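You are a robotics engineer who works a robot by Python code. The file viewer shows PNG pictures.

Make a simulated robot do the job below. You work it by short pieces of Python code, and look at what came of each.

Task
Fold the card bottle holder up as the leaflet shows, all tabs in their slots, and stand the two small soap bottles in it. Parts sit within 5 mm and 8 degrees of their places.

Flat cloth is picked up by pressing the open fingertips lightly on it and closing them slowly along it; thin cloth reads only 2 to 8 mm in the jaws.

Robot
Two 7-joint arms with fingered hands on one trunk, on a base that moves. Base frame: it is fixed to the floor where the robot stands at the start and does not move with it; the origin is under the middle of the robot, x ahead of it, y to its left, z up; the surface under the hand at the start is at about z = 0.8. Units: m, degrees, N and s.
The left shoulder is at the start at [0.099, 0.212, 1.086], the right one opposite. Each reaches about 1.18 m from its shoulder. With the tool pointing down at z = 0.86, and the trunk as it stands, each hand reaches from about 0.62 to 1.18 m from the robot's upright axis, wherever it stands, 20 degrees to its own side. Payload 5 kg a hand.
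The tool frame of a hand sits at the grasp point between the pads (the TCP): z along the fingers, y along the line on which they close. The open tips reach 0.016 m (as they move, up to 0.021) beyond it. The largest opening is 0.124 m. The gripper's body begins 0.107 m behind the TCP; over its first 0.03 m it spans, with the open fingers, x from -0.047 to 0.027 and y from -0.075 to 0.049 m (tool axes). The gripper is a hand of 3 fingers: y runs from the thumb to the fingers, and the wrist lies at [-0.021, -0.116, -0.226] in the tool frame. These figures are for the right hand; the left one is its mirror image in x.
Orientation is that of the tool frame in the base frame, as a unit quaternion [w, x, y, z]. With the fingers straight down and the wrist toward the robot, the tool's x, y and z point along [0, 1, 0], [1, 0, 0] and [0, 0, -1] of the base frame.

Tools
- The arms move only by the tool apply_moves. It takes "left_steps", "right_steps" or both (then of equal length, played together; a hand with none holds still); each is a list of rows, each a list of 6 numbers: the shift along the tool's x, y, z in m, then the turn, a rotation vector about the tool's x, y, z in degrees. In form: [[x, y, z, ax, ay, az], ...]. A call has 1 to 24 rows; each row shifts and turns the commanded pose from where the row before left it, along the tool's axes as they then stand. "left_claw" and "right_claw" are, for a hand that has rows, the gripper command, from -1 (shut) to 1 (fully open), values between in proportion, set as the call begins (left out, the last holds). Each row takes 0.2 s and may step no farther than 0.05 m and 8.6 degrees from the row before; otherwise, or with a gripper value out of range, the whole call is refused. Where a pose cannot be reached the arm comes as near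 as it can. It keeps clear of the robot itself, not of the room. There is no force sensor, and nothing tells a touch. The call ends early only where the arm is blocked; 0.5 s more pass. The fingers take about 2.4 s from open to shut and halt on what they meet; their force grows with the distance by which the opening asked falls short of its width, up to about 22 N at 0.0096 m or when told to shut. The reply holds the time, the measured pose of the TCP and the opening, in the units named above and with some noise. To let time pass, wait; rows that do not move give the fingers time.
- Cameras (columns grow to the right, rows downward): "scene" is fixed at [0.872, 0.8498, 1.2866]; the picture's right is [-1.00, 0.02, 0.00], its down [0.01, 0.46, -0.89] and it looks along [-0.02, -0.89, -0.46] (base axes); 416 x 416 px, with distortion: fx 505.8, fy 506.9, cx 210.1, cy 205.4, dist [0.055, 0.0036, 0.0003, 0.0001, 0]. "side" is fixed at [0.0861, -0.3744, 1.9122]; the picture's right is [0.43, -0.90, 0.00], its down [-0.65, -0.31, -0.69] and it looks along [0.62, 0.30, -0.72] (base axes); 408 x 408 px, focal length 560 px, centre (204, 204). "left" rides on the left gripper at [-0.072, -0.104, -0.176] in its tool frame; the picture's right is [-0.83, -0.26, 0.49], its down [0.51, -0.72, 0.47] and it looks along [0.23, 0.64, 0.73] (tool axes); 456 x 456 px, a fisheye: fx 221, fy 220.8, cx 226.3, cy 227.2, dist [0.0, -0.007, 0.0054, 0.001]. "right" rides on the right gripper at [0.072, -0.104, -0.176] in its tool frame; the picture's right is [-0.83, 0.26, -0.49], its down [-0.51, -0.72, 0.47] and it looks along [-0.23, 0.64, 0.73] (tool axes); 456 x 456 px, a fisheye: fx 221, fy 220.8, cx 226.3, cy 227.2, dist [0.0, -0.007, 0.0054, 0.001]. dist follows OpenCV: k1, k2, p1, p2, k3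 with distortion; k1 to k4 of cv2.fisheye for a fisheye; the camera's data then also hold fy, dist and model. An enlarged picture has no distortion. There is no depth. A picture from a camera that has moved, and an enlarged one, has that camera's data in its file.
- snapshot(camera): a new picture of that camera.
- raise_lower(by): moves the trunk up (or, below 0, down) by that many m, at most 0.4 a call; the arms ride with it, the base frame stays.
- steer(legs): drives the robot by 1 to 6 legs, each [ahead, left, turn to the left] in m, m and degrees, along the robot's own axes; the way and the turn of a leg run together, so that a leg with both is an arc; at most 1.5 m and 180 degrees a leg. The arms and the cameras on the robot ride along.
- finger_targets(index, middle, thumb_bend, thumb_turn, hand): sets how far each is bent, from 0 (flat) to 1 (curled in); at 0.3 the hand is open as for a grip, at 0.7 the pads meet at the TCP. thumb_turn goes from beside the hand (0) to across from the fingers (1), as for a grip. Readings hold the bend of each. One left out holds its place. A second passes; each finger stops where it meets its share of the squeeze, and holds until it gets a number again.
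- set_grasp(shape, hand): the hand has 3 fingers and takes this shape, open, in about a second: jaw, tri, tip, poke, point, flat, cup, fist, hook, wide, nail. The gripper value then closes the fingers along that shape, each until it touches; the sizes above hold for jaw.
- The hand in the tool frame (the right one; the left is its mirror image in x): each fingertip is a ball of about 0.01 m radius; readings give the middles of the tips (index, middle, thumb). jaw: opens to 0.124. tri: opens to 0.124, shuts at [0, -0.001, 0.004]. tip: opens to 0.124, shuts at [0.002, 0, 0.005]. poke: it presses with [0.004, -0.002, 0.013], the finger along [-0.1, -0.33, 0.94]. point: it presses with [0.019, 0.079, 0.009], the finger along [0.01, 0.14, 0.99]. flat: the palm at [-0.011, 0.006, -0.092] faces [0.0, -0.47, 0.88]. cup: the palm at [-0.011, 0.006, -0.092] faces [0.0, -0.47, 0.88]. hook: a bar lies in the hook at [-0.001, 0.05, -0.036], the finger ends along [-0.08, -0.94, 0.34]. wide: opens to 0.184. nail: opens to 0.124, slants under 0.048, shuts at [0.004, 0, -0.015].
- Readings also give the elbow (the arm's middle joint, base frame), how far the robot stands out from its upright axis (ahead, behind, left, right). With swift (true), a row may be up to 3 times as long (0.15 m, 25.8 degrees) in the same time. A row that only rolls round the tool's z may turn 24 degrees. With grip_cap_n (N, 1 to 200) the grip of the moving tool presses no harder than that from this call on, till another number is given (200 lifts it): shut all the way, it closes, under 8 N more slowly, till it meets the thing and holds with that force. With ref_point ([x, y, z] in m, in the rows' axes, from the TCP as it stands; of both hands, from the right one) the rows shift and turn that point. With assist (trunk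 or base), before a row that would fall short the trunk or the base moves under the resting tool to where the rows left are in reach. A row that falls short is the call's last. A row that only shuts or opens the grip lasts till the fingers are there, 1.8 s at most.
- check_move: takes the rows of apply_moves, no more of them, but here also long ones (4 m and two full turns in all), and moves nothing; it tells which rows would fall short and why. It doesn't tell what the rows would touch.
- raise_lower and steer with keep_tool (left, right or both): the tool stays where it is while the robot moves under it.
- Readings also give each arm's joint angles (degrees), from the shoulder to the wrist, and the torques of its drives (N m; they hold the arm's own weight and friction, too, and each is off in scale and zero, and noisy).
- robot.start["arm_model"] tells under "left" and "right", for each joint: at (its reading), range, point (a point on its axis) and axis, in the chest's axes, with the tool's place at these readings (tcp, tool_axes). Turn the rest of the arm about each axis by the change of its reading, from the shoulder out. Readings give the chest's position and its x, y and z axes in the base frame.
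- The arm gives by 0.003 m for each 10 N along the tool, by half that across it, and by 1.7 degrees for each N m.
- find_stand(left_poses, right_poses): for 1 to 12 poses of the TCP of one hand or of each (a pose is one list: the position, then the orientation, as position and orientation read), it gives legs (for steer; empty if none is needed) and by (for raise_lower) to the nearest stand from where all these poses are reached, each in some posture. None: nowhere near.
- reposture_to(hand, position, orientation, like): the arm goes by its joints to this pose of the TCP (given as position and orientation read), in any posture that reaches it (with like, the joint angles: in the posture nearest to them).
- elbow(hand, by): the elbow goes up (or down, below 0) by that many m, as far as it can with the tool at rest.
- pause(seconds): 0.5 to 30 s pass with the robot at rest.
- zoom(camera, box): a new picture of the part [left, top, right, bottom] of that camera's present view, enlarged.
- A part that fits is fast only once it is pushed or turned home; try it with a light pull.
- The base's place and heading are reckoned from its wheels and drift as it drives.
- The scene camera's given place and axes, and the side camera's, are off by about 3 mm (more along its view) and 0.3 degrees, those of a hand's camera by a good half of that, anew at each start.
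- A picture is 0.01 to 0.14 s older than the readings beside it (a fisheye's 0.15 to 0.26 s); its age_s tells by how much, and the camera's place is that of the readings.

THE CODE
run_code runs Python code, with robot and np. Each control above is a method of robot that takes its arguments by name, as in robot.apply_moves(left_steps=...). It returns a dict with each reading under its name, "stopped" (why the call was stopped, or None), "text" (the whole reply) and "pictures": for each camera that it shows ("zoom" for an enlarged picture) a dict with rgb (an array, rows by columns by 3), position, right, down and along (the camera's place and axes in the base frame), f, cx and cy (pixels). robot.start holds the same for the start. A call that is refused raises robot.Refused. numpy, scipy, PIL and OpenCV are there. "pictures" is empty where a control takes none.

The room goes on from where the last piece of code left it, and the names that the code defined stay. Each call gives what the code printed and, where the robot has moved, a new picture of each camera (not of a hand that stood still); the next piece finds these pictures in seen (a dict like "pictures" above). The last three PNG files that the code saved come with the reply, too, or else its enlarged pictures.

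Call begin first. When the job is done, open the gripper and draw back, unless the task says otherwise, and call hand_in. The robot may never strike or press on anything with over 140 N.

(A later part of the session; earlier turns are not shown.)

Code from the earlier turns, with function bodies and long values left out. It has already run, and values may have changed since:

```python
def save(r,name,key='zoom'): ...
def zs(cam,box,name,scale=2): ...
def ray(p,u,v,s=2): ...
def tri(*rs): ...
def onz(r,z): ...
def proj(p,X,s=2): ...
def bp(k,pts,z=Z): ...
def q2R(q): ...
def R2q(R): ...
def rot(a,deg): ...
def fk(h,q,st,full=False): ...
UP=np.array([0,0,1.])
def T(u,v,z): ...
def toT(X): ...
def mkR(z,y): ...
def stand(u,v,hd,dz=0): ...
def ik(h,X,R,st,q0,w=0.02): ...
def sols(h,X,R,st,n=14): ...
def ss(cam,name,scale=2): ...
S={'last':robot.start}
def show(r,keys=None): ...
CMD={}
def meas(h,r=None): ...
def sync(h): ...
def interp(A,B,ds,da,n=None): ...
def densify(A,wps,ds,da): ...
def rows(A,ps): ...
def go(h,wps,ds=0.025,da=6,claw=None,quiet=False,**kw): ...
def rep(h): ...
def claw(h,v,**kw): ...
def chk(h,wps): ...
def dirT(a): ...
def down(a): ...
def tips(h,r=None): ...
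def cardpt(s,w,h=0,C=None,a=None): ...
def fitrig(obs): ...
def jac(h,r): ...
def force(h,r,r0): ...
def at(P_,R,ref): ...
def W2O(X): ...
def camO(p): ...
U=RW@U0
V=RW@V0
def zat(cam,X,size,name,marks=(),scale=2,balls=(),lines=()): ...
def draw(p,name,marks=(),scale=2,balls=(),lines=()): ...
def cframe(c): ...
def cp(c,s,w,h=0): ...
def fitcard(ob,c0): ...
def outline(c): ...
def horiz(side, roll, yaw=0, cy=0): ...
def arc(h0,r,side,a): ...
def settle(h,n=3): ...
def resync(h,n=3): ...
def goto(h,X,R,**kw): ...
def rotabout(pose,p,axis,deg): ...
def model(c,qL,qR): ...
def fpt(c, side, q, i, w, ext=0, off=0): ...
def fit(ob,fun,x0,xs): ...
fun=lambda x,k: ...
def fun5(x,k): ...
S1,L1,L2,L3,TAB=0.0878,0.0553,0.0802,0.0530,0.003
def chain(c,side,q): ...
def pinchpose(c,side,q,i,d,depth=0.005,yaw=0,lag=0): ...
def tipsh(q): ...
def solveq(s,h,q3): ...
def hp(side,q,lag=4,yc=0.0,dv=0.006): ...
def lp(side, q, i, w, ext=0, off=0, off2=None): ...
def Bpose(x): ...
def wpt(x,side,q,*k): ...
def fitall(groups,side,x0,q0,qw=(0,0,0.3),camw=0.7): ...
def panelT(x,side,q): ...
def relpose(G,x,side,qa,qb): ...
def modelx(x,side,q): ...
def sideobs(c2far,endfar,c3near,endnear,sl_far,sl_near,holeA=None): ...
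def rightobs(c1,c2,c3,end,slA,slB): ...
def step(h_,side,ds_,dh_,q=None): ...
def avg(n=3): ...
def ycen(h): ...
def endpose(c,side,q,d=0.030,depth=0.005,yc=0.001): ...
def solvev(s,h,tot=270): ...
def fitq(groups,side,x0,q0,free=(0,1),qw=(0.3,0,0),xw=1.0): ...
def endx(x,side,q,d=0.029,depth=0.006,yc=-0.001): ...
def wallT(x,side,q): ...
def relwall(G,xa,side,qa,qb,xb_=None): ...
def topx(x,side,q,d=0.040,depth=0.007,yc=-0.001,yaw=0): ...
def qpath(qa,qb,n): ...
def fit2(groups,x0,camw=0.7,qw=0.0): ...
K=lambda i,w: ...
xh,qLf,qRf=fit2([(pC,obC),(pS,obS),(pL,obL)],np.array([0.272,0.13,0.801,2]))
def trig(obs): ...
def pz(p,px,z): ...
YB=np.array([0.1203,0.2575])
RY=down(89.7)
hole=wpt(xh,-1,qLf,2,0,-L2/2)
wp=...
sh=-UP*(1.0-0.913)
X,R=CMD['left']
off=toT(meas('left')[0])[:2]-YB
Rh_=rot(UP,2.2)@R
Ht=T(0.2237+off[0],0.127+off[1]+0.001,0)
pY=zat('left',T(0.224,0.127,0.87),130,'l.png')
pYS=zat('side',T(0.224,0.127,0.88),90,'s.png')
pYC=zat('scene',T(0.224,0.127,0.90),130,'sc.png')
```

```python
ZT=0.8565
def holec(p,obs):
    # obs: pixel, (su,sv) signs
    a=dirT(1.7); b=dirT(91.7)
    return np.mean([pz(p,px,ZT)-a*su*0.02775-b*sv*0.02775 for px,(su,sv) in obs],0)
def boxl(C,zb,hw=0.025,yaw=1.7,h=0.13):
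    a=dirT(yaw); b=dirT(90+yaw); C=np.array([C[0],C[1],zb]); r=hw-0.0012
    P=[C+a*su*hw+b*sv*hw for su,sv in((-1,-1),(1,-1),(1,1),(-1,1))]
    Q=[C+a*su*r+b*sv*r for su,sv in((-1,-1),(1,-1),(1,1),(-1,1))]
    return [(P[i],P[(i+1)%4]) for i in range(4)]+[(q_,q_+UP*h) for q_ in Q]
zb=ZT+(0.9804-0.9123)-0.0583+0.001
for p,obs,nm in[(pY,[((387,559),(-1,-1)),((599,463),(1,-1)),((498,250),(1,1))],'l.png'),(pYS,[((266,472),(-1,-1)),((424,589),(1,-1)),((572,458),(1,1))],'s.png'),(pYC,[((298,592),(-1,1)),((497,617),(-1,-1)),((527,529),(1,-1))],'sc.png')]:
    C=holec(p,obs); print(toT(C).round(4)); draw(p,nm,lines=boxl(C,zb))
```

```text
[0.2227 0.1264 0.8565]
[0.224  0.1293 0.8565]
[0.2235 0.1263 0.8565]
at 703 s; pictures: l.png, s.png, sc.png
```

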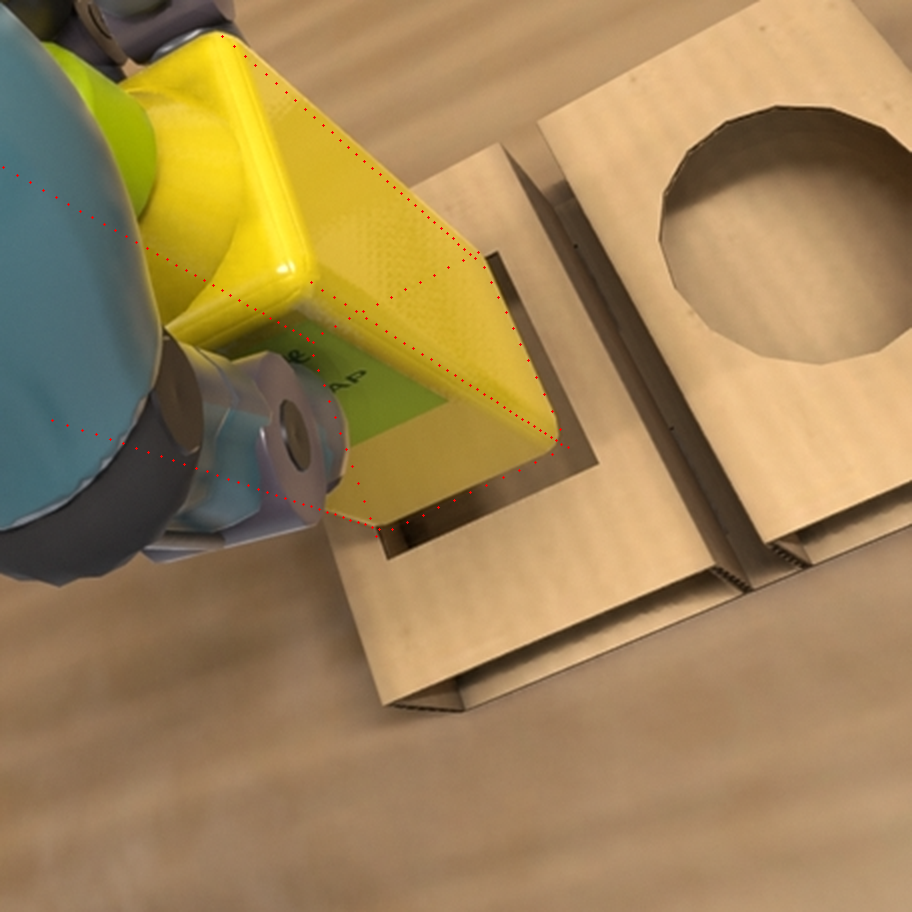

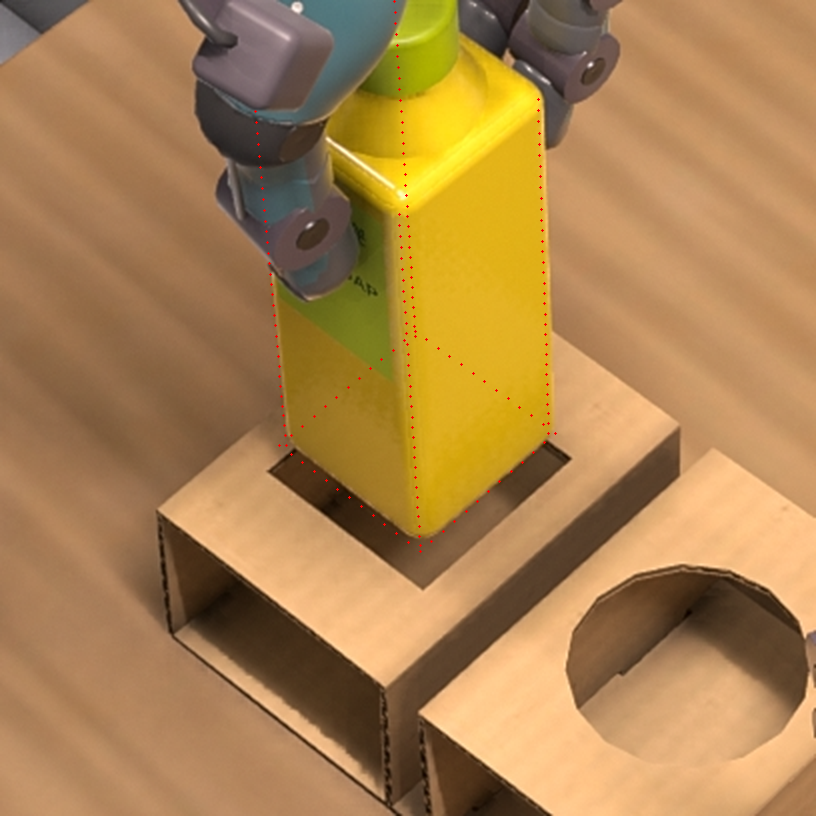

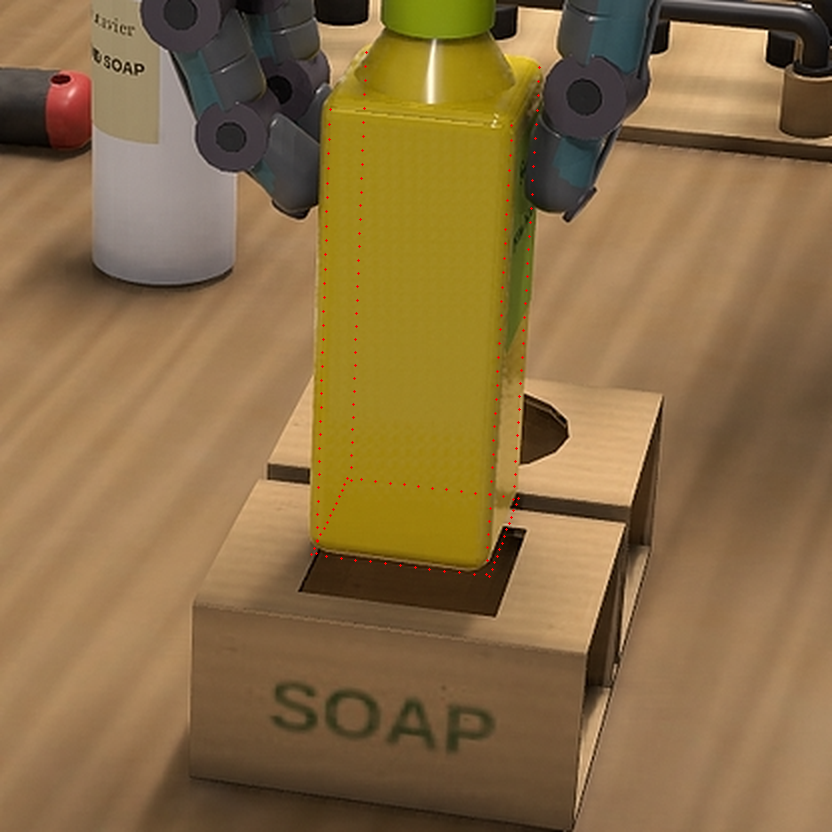

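```python
X,R=CMD['left']
X=X-U*0.0007-V*0.0007
def zset(X,z): X=X.copy(); X[2]=z; return X
r0=avg(2)
go('left',[(zset(X,0.960),R)],ds=0.002)
r1=avg(2); F=force('left',r1,r0); print(F)
pY=zat('left',T(0.224,0.127,0.87),130,'l.png')
pYC=zat('scene',T(0.224,0.127,0.88),130,'sc.png')
```

```text
left T [0.2257 0.1278 0.9609] err mm [ 0.3 -0.4  0.9] deg [0.  0.2 0.5] w 0.0431 q [111, 24, -59, 86, 44, -92, 50] elb [-0.11 -0.25  1.02]
[-0.1 -0.7  0.1]
at 707 s; pictures: scene, left, side, l.png, sc.png
```

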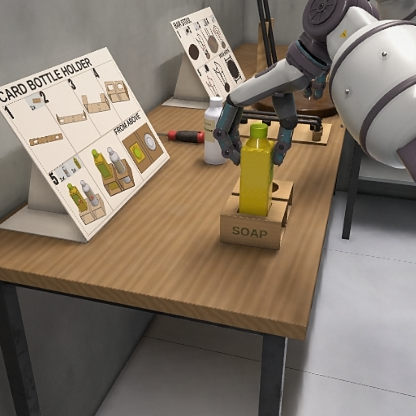

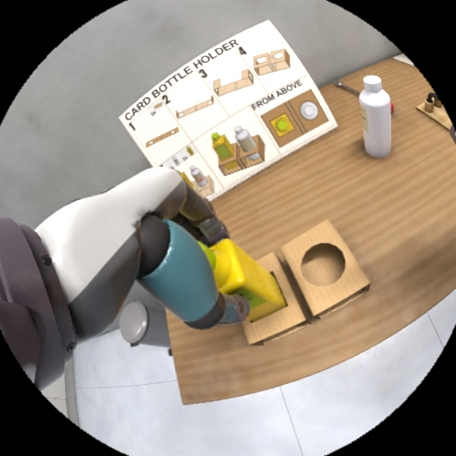

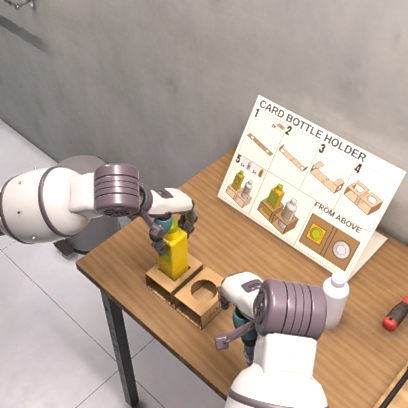

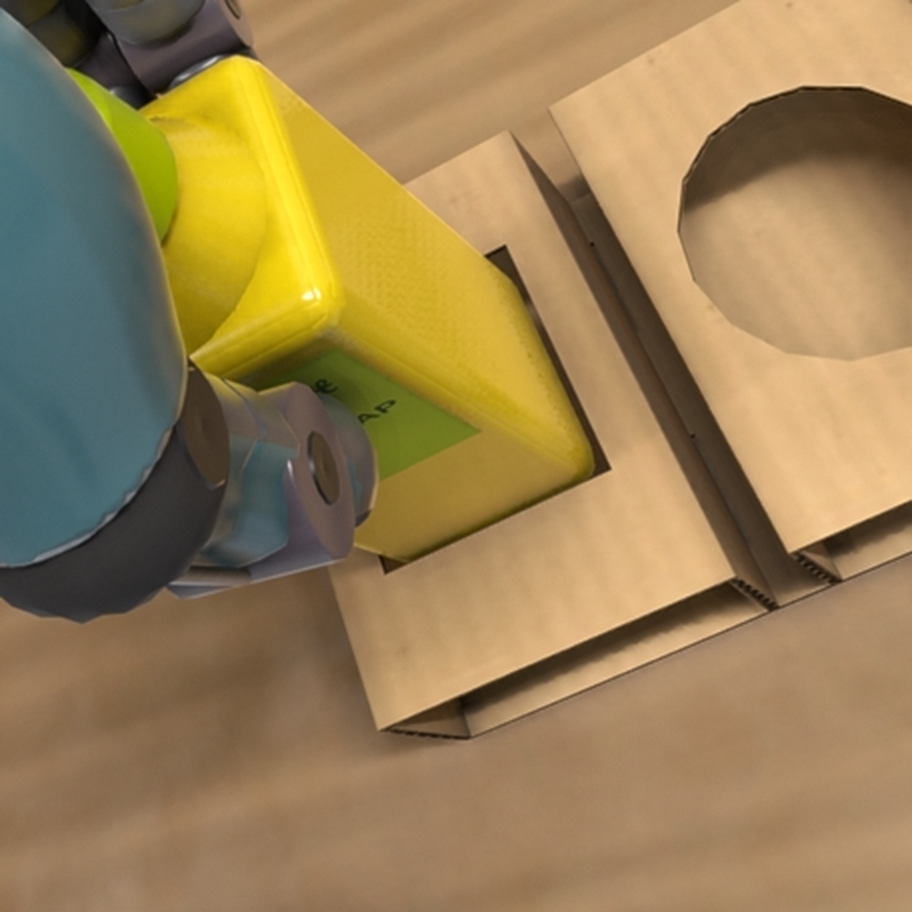

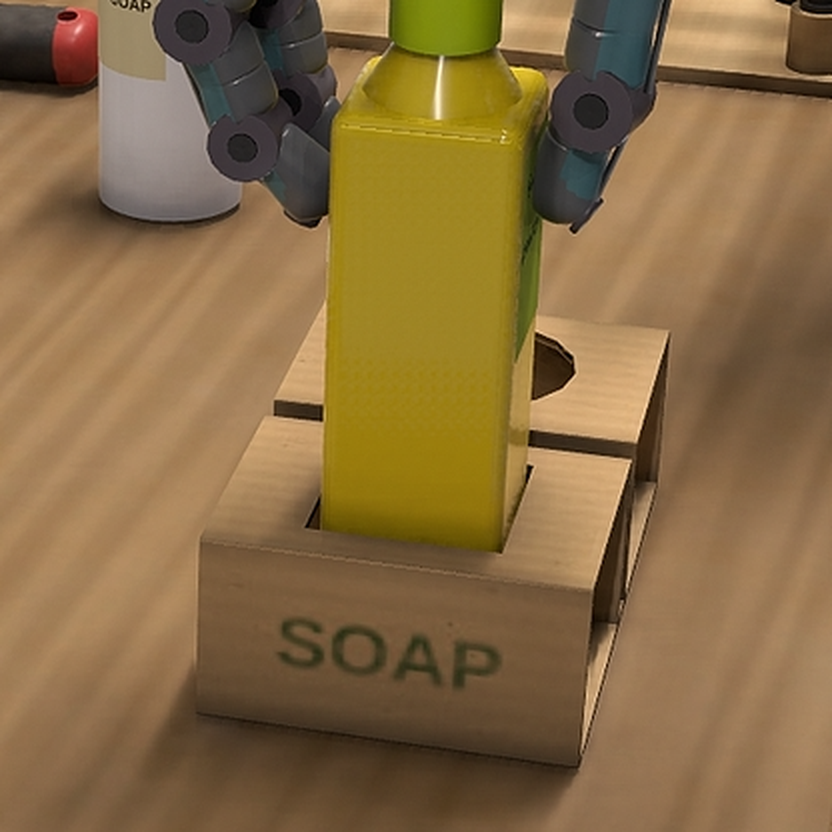

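```python
X=X+V*0.0003
go('left',[(zset(X,0.920),R)],ds=0.003)
r0=avg(2)
for z in (0.917,0.9155,0.914,0.9128,0.9116):
    go('left',[(zset(X,z),R)],ds=0.001,quiet=True)
    r1=avg(2); F=force('left',r1,r0); print(z,F,toT(np.array(r1['left_position'])).round(4))
    if F[2]>3.0: break
pY=zat('left',T(0.224,0.127,0.86),150,'l.png')
pYS=zat('side',T(0.224,0.11,0.85),90,'s.png')
pYC=zat('scene',T(0.224,0.127,0.87),130,'sc.png')
```

```text
left T [0.224  0.1273 0.9201] err mm [-1.4 -1.2  0.1] deg [0.  0.2 0.5] w 0.0431 q [108, 25, -60, 87, 42, -89, 51] elb [-0.11 -0.25  0.99]
0.917 [0.3 0.  0.6] [0.2257 0.1274 0.9157]
0.9155 [0.9 0.5 3.3] [0.2255 0.1274 0.9152]
at 715 s; pictures: scene, left, side, l.png, s.png, sc.png
```

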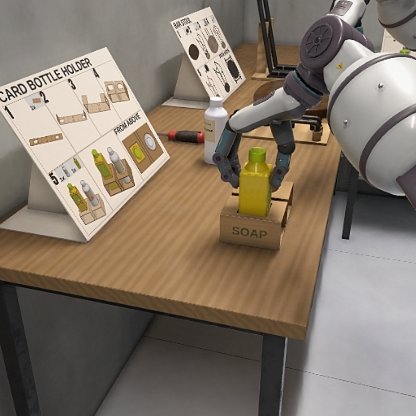

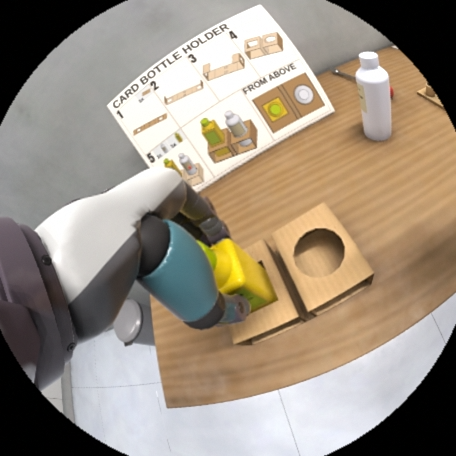

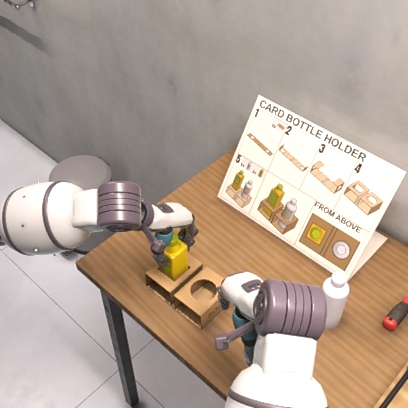

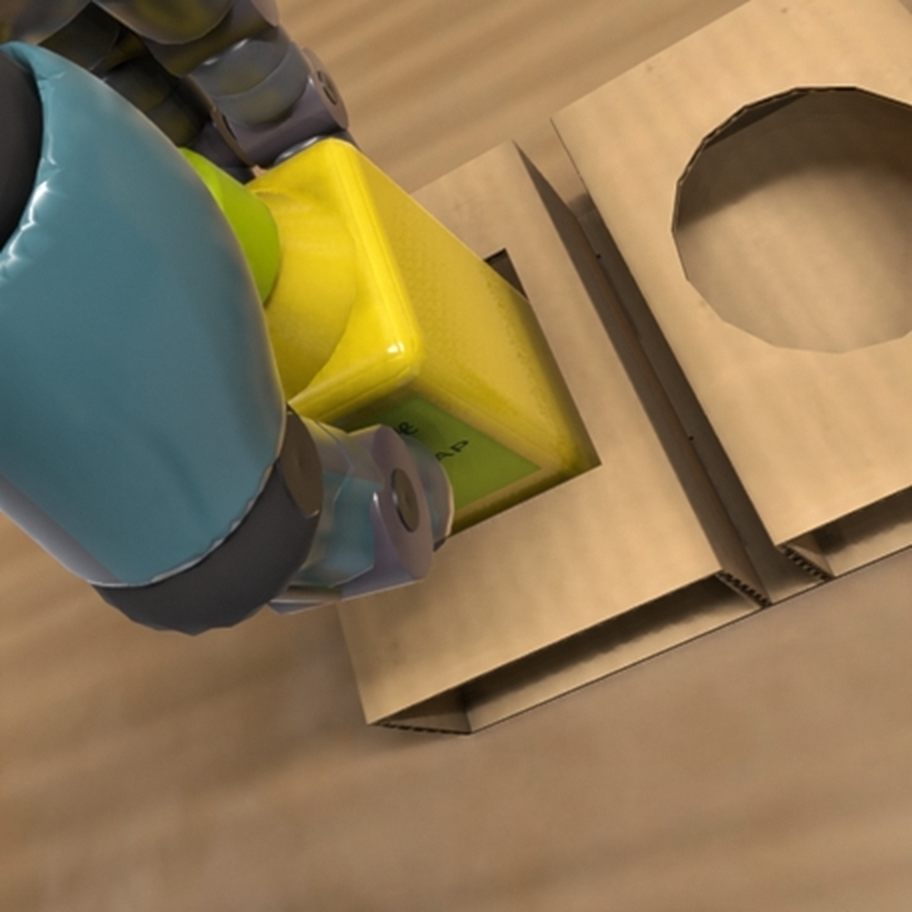

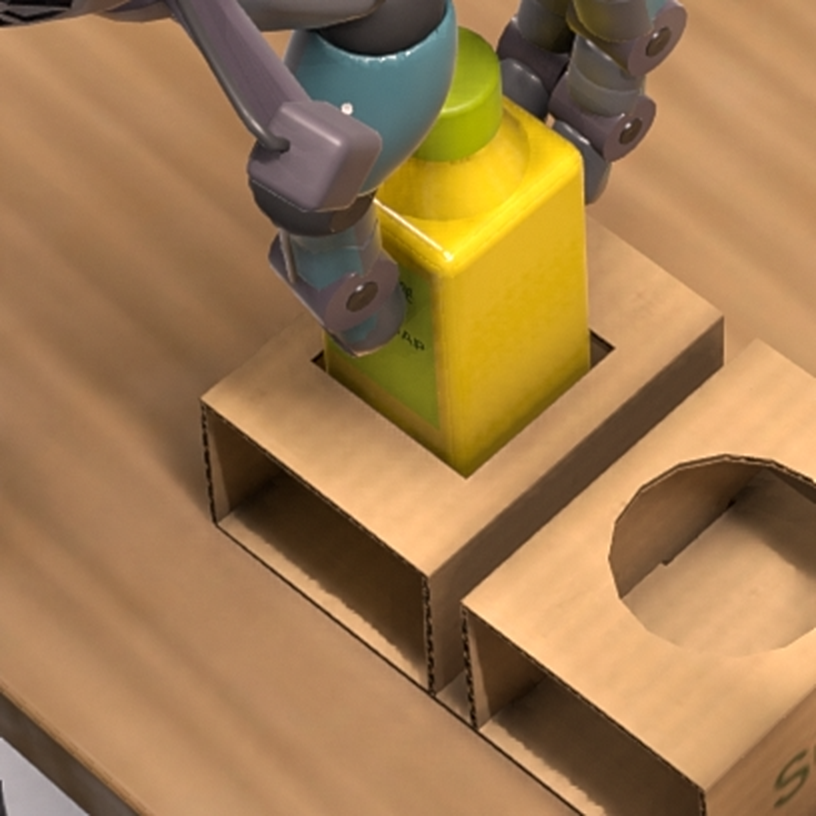

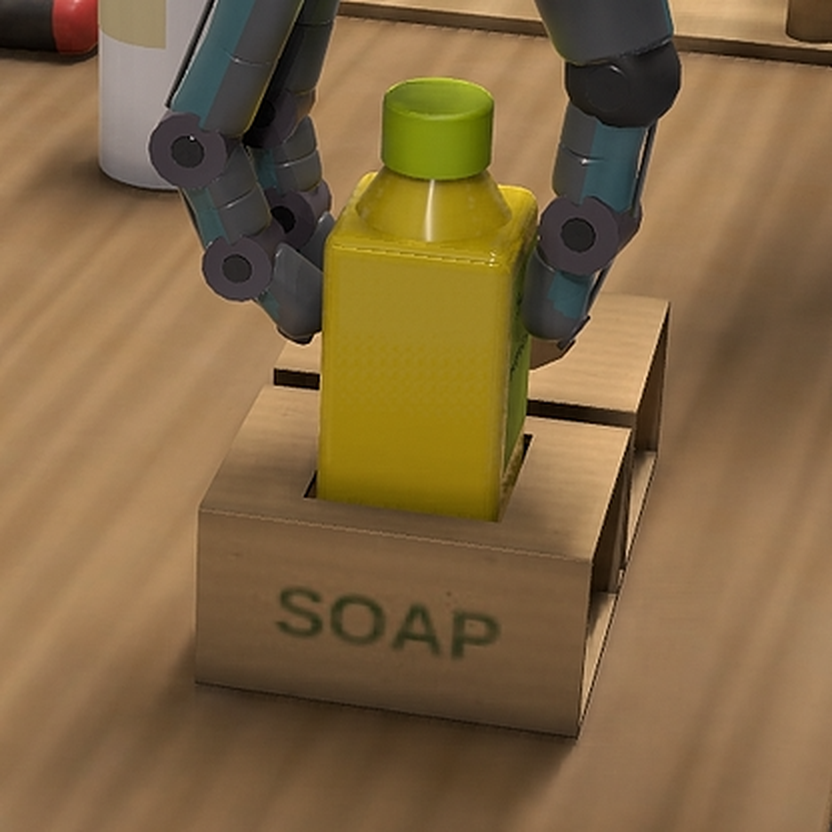

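```python
claw('left',-1,grip_cap_n=5)
claw('left',-0.2,grip_cap_n=200); claw('left',-0.05); claw('left',0.4)
X,R=CMD['left']
go('left',[(zset(X,1.03),R)],ds=0.012)
pW=zat('left',T(0.56,0.285,0.89),100,'l.png')
pWS=zat('side',T(0.56,0.285,0.89),80,'s.png')
pWC=zat('scene',T(0.56,0.285,0.88),90,'sc.png')
```

```text
left w 0.0447 [0.57, 0.56, 0.56, 1.0] [[-0.0078, 0.03, 0.0054], [0.0149, 0.0307, 0.0044], [-0.0001, -0.0372, 0.0025]] None
left w 0.0493 [0.55, 0.55, 0.53, 1.0] [[-0.0087, 0.0325, 0.0047], [0.0146, 0.0335, 0.0048], [0.0, -0.0396, 0.0039]] None
left w 0.058 [0.51, 0.51, 0.51, 1.0] [[-0.0076, 0.0389, 0.006], [0.0148, 0.0391, 0.0053], [0.0004, -0.0411, 0.0036]] None
left w 0.087 [0.42, 0.42, 0.42, 0.99] [[-0.0093, 0.0529, 0.0045], [0.0148, 0.0533, 0.0049], [0.0002, -0.0544, 0.0035]] None
left T [0.2254 0.1272 1.0279] err mm [-0.  -1.3 -2.1] deg [0.1 0.2 0.4] w 0.0871 q [116, 23, -57, 84, 46, -95, 48] elb [-0.1  -0.24  1.05]
at 721 s; pictures: scene, left, side, l.png, s.png, sc.png
```

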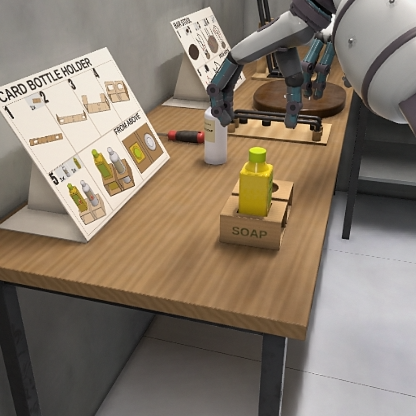

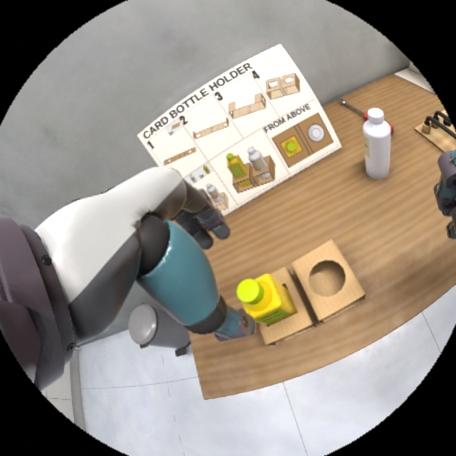

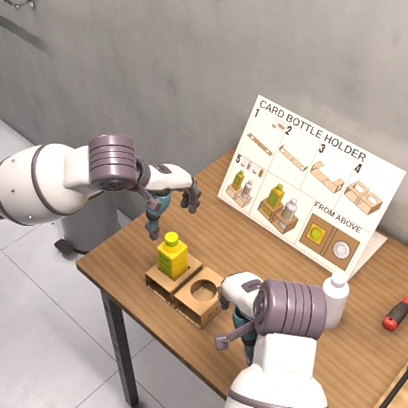

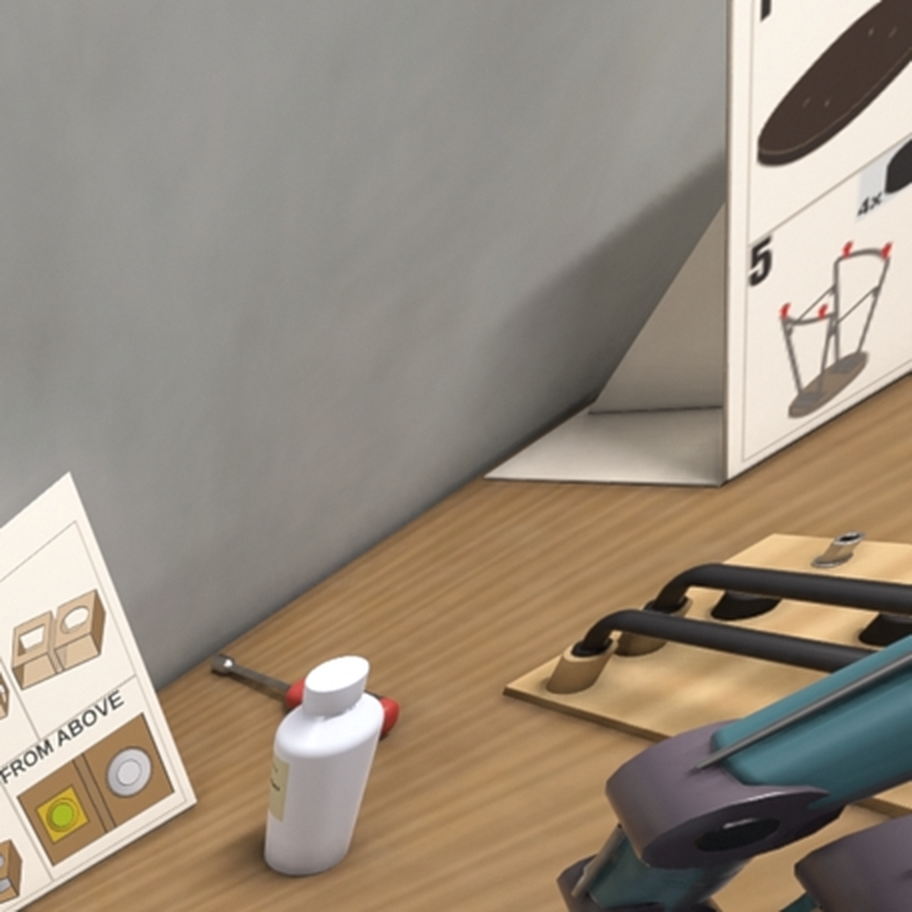

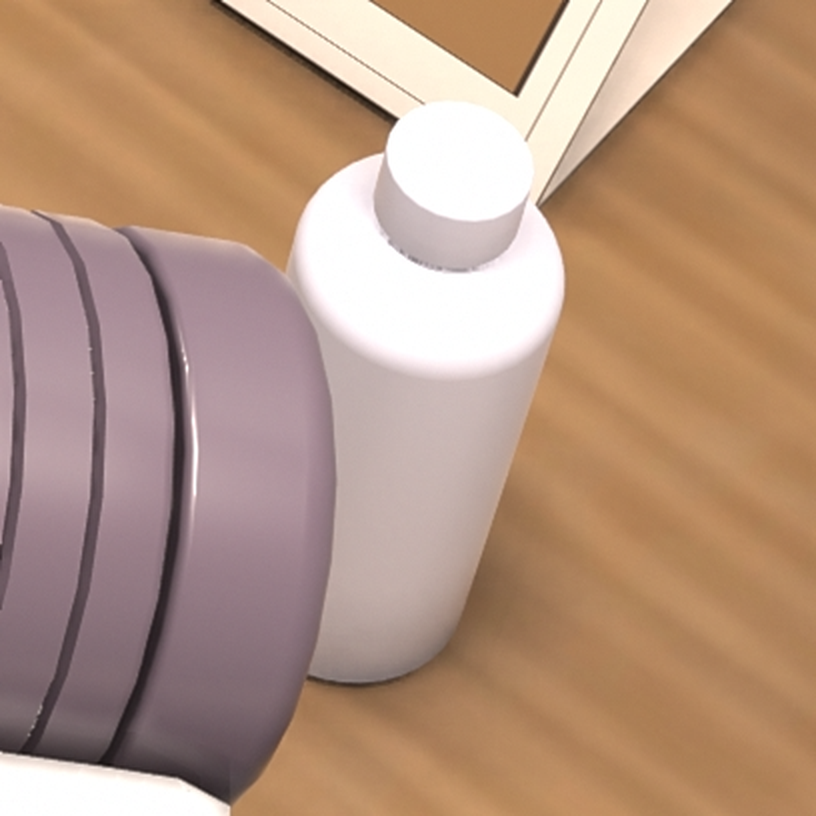

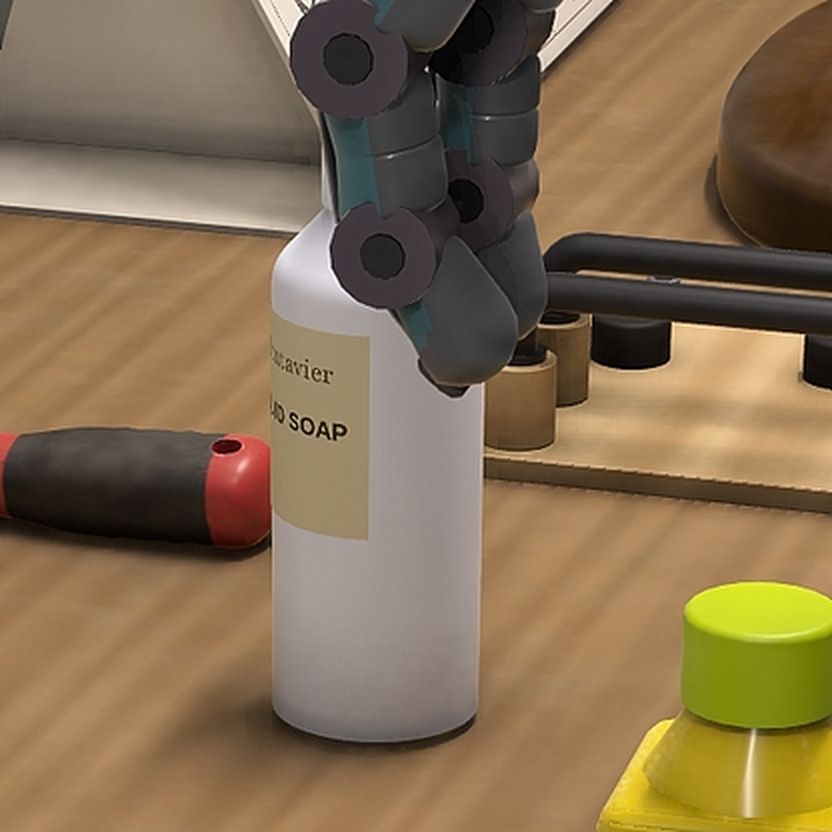

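```python
go('left',[(T(0.10,0.10,1.08),down(90)),(T(-0.02,0.06,1.08),down(90))],ds=0.025)
pWC=zat('scene',T(0.56,0.285,0.88),90,'sc.png')
capW,rs=trig([(pW,(338,672)),(pWS,(458,160))]); print(toT(capW).round(4),rs)
print('scene cam',toT(pWC['position']).round(3))
for a in (90,75,60):
    print(a); chk('right',[(T(0.52,0.15,1.03),down(a)),(T(0.56,0.285,1.0),down(a)),(T(0.56,0.285,0.905),down(a))])
```

```text
left T [-0.02    0.0598  1.0818] err mm [-0.  -0.2  1.8] deg [-0.2  0.   0.4] w 0.0871 q [113, 47, -47, 96, 59, -96, 35] elb [-0.27 -0.34  1.06]
[0.5483 0.2967 0.9562] [1.6, 1.6]
scene cam [-0.584 -0.031  1.284]
90
every row is in reach
right fingertips at the last pose, as now bent (base frame): [[0.875, -0.354, 0.899], [0.868, -0.378, 0.899], [0.756, -0.324, 0.901]]
75
every row is in reach
right fingertips at the last pose, as now bent (base frame): [[0.87, -0.369, 0.899], [0.857, -0.39, 0.899], [0.763, -0.309, 0.901]]
60
every row is in reach
right fingertips at the last pose, as now bent (base frame): [[0.862, -0.382, 0.899], [0.844, -0.4, 0.899], [0.774, -0.297, 0.901]]
at 724 s; pictures: scene, left, side, sc.png
```

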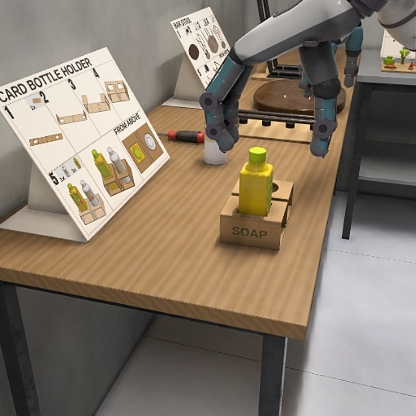

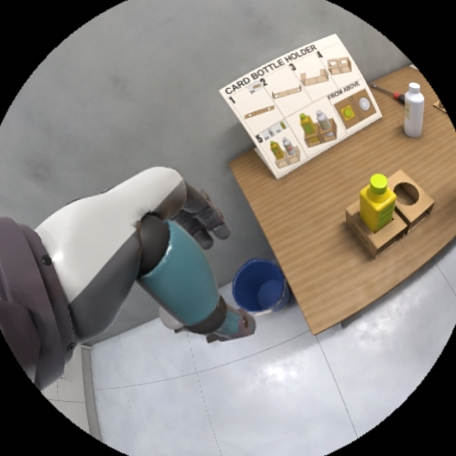

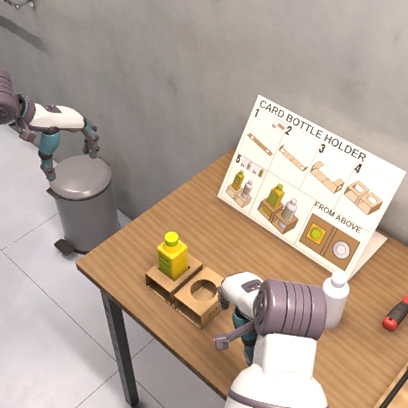

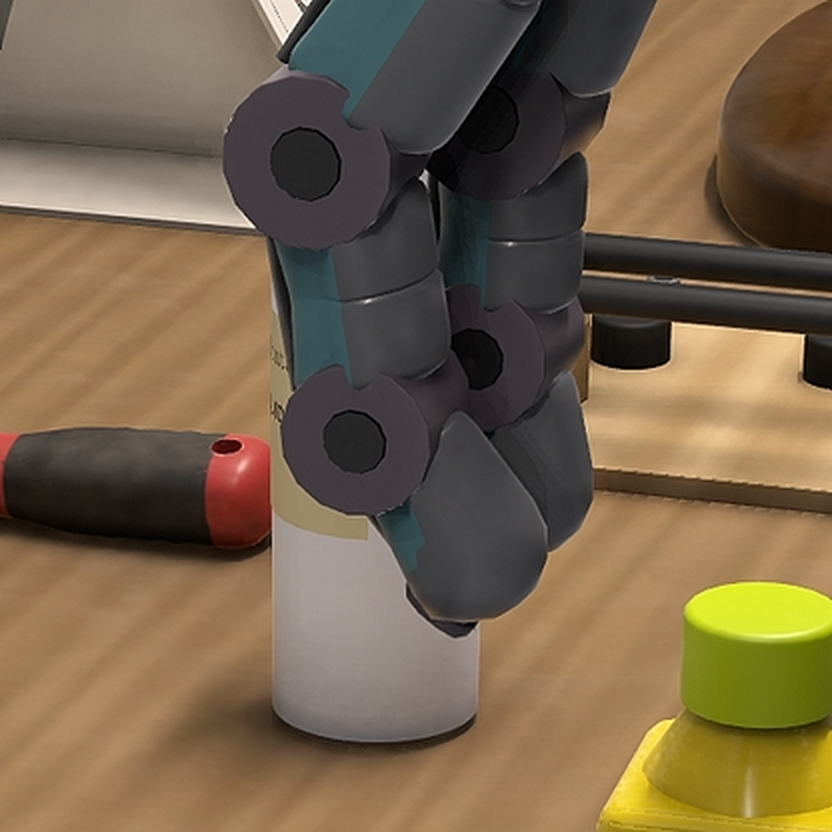

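```python
r=chk('left',[(T(0.02,-0.07,1.04),down(90))])
if 'every row is in reach' in r['text']: go('left',[(T(0.02,-0.07,1.04),down(90))],ds=0.025)
go('right',[(T(0.56,0.10,1.04),down(110)),(T(0.60,0.17,1.04),down(90))],ds=0.025)
S['last']=robot.pause(seconds=0.6)
pW=zat('right',T(0.555,0.29,0.89),150,'r.png')
pWS=zat('side',T(0.56,0.285,0.89),80,'s.png')
pWC=zat('scene',T(0.56,0.285,0.88),90,'sc.png')
```

```text
every row is in reach
left fingertips at the last pose, as now bent (base frame): [[0.698, 0.257, 1.035], [0.706, 0.279, 1.035], [0.599, 0.299, 1.036]]
left T [ 0.0171 -0.0695  1.0397] err mm [-2.9  0.5 -0.3] deg [-0.2  0.   0.4] w 0.0871 q [106, 55, -44, 119, 62, -100, 50] elb [-0.32 -0.4   1.04]
right T [0.5999 0.1706 1.0415] err mm [-0.1  0.6  1.5] deg [ 0.2  0.1 -0.3] w 0.1002 q [113, 38, -46, 74, 53, -87, 22] elb [ 0.76 -0.31  1.05]
at 729 s; pictures: scene, right, left, side, r.png, s.png, sc.png
```

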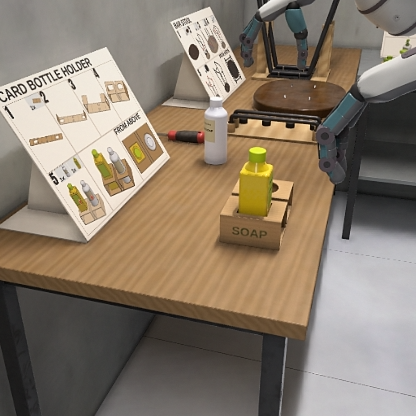

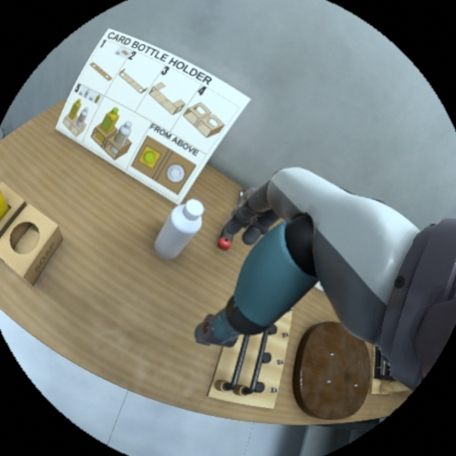

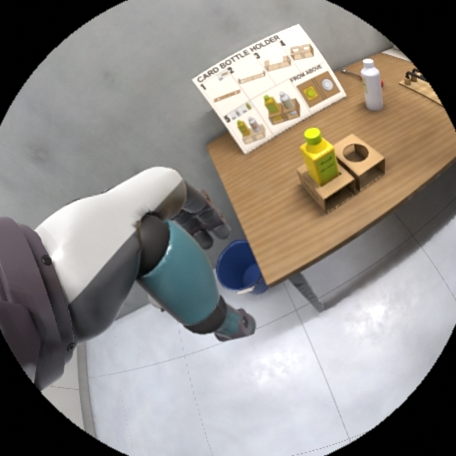

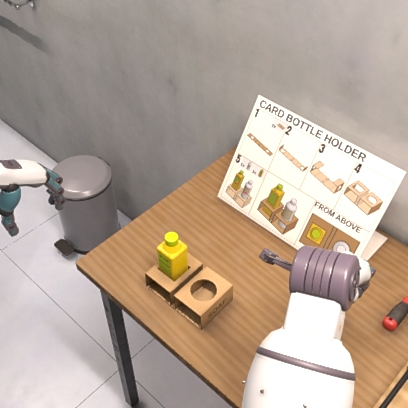

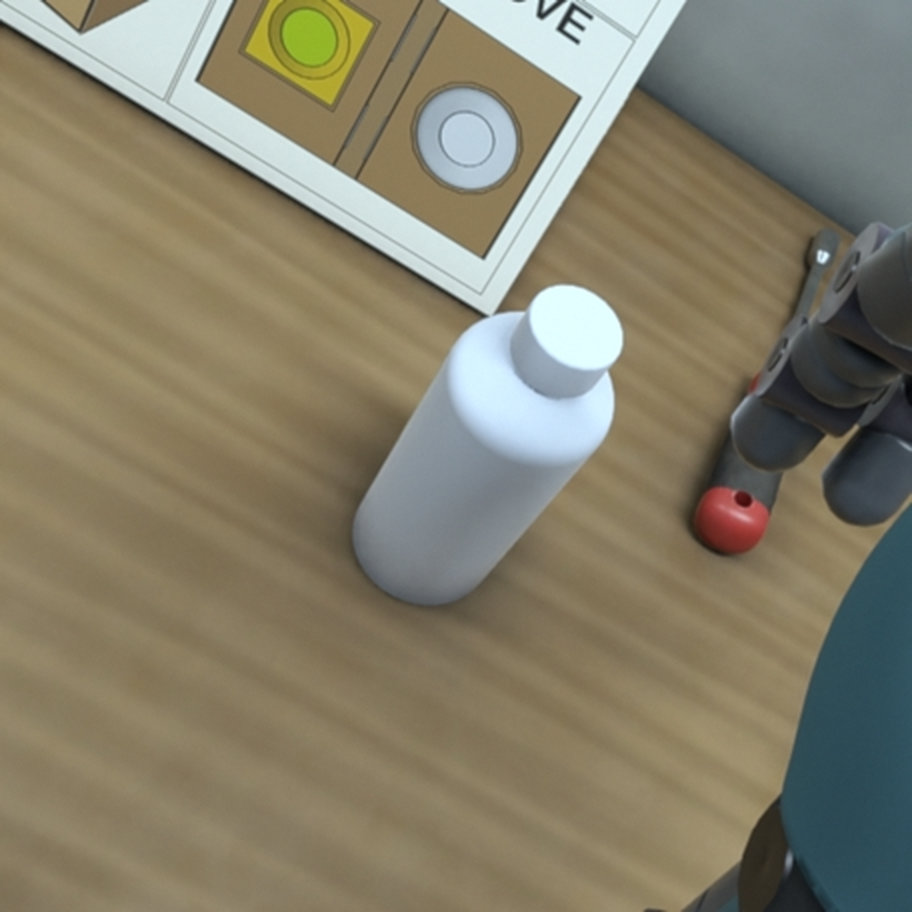

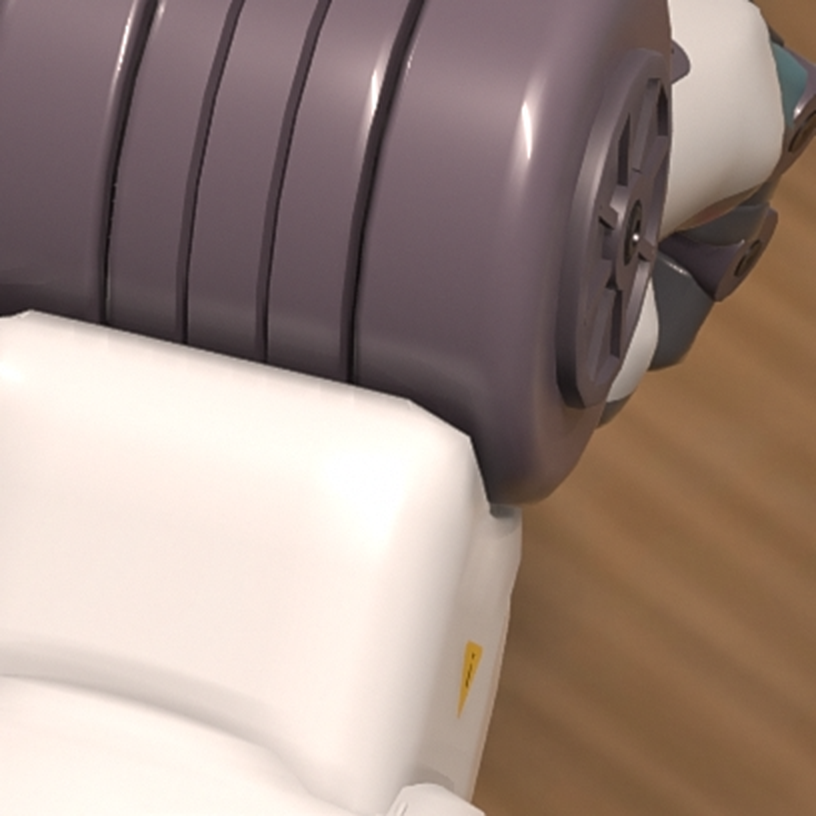

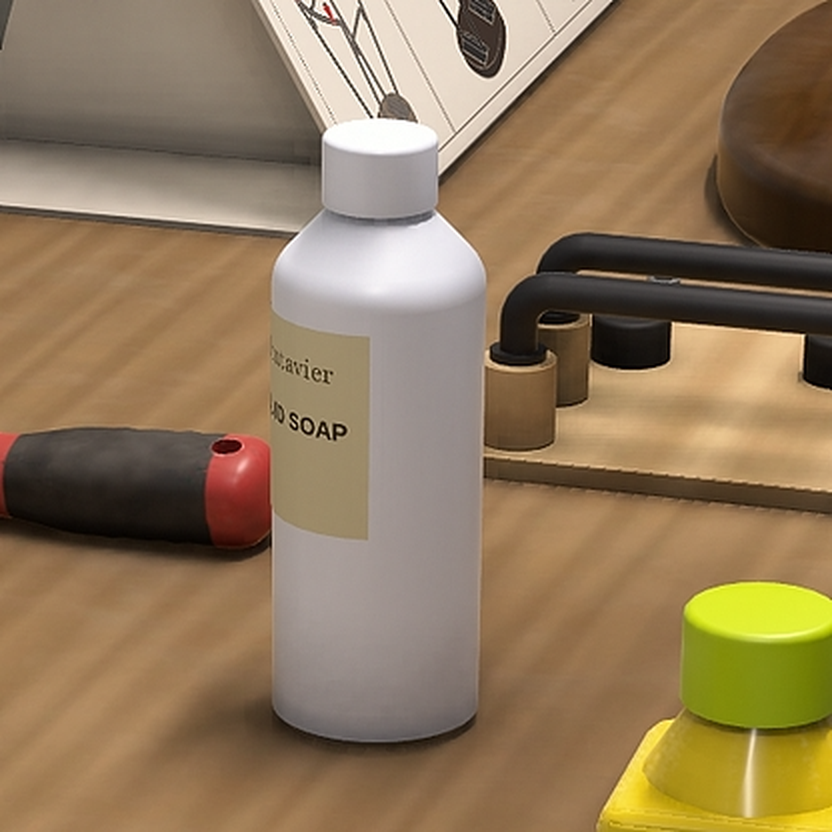

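```python
capW,rs=trig([(pW,(575,327)),(pWC,(380,136))]); print(toT(capW).round(4),rs)
WB=toT(capW)[:2]
def cyl(C,r,z0,z1,n=24):
    ls=[]
    for z in(z0,z1):
        P=[T(C[0]+r*np.cos(a),C[1]+r*np.sin(a),z) for a in np.linspace(0,2*np.pi,n+1)]
        ls+=list(zip(P[:-1],P[1:]))
    return ls
draw(pW,'r.png',lines=cyl(WB,0.0275,0.7995,0.916)); draw(pWC,'sc.png',lines=cyl(WB,0.0275,0.7995,0.916))
def oncyl(p,px,C,r=0.0275):
    a,d=ray(p,*px); a=toT(a); d=np.array([d@U,d@V,d[2]]); o=a[:2]-C; A=d[:2]@d[:2]; B=o@d[:2]; D=B*B-A*(o@o-r*r)
    k=(-B-np.sqrt(max(D,0)))/A; X=a+k*d; return round(float(np.degrees(np.arctan2(X[1]-C[1],X[0]-C[0]))%360),1),round(float(X[2]),4)
print('label edge',oncyl(pWC,(368,336),WB),oncyl(pWC,(368,539),WB))
for a in (75,60,50,40):
    print(a); chk('right',[(T(WB[0],WB[1],1.0),down(a)),(T(WB[0],WB[1],0.90),down(a))])
chk('right',[(T(0.45,0.13,1.0),down(120)),(T(0.318,0.13,1.0),down(180)),(T(0.318,0.13,1.0),down(200))])
```

```text
[0.5493 0.2946 0.958 ] [0.1, 0.1]
label edge (190.4, 0.9137) (190.9, 0.8589)
75
every row is in reach
right fingertips at the last pose, as now bent (base frame): [[0.883, -0.362, 0.895], [0.87, -0.383, 0.895], [0.776, -0.302, 0.897]]
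60
every row is in reach
right fingertips at the last pose, as now bent (base frame): [[0.874, -0.375, 0.895], [0.856, -0.392, 0.895], [0.787, -0.29, 0.897]]
50
every row is in reach
right fingertips at the last pose, as now bent (base frame): [[0.867, -0.383, 0.895], [0.846, -0.397, 0.895], [0.795, -0.283, 0.897]]
40
every row is in reach
right fingertips at the last pose, as now bent (base frame): [[0.858, -0.389, 0.895], [0.835, -0.399, 0.895], [0.805, -0.279, 0.897]]
every row is in reach
right fingertips at the last pose, as now bent (base frame): [[0.734, -0.005, 0.995], [0.759, -0.003, 0.995], [0.746, -0.127, 0.997]]
at 729 s; pictures: scene, side, r.png, sc.png
```

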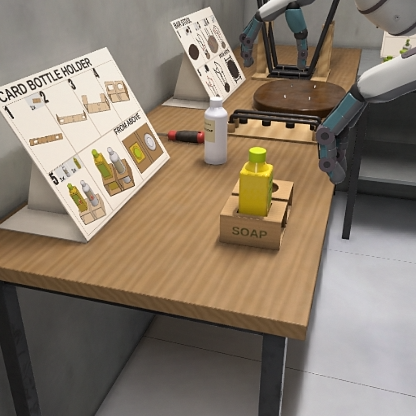

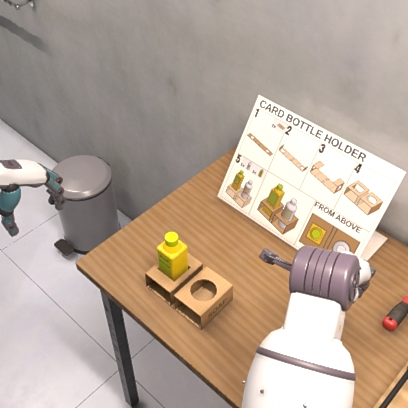

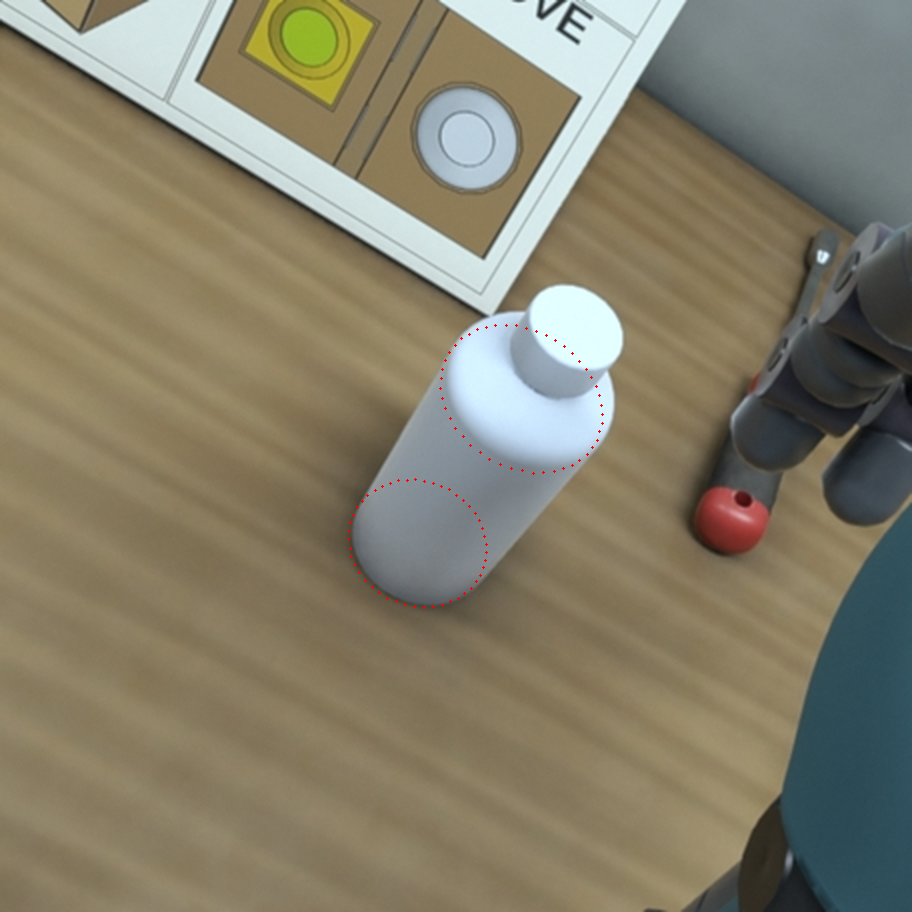

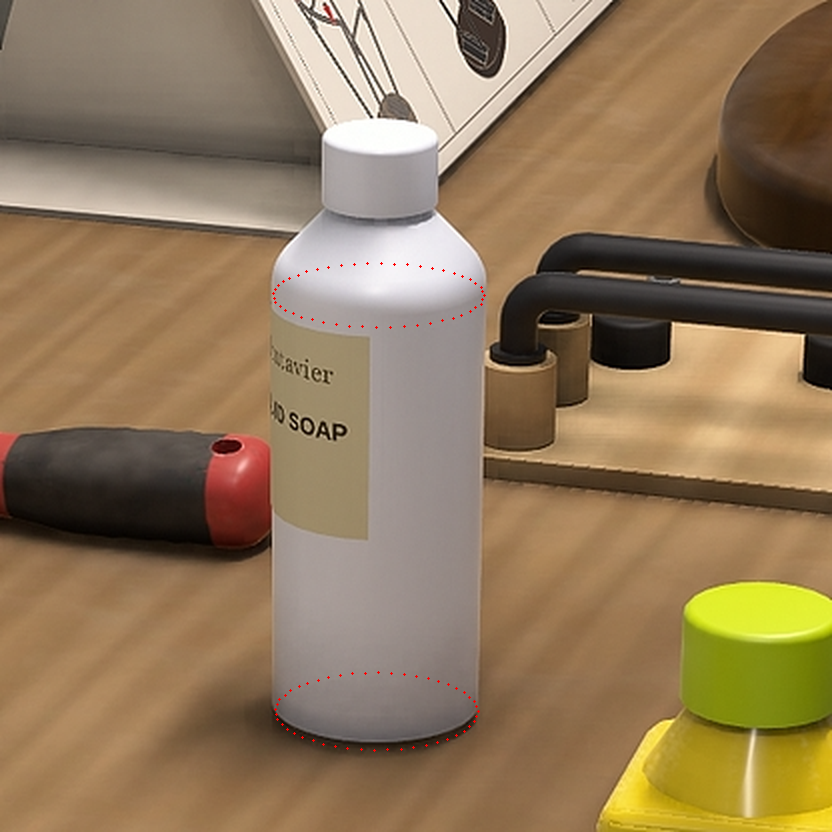

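```python
RW=down(62)
PW=T(WB[0],WB[1],0)+RW[:,0]*0.002+RW[:,1]*0.001
go('right',[(zset(PW,1.02)-V*0.03,RW)],ds=0.025,quiet=True)
goto('right',zset(PW,0.995),RW)
sh=-UP*0.095
pW=zat('right',T(WB[0],WB[1],0.92),200,'r.png',balls=[b+sh for b in tips('right')])
pWC=zat('scene',T(WB[0],WB[1],0.93),130,'sc.png',balls=[b+sh for b in tips('right')])
```

```text
right T [0.5489 0.2951 0.9944] err mm [ 0.9 -1.3 -0.6] deg [-0.1 -0.   0.1] w 0.1002 q [120, 18, -52, 43, 33, -82, 42] elb [ 0.61 -0.23  1.09]
at 734 s; pictures: scene, right, side, r.png, sc.png
```

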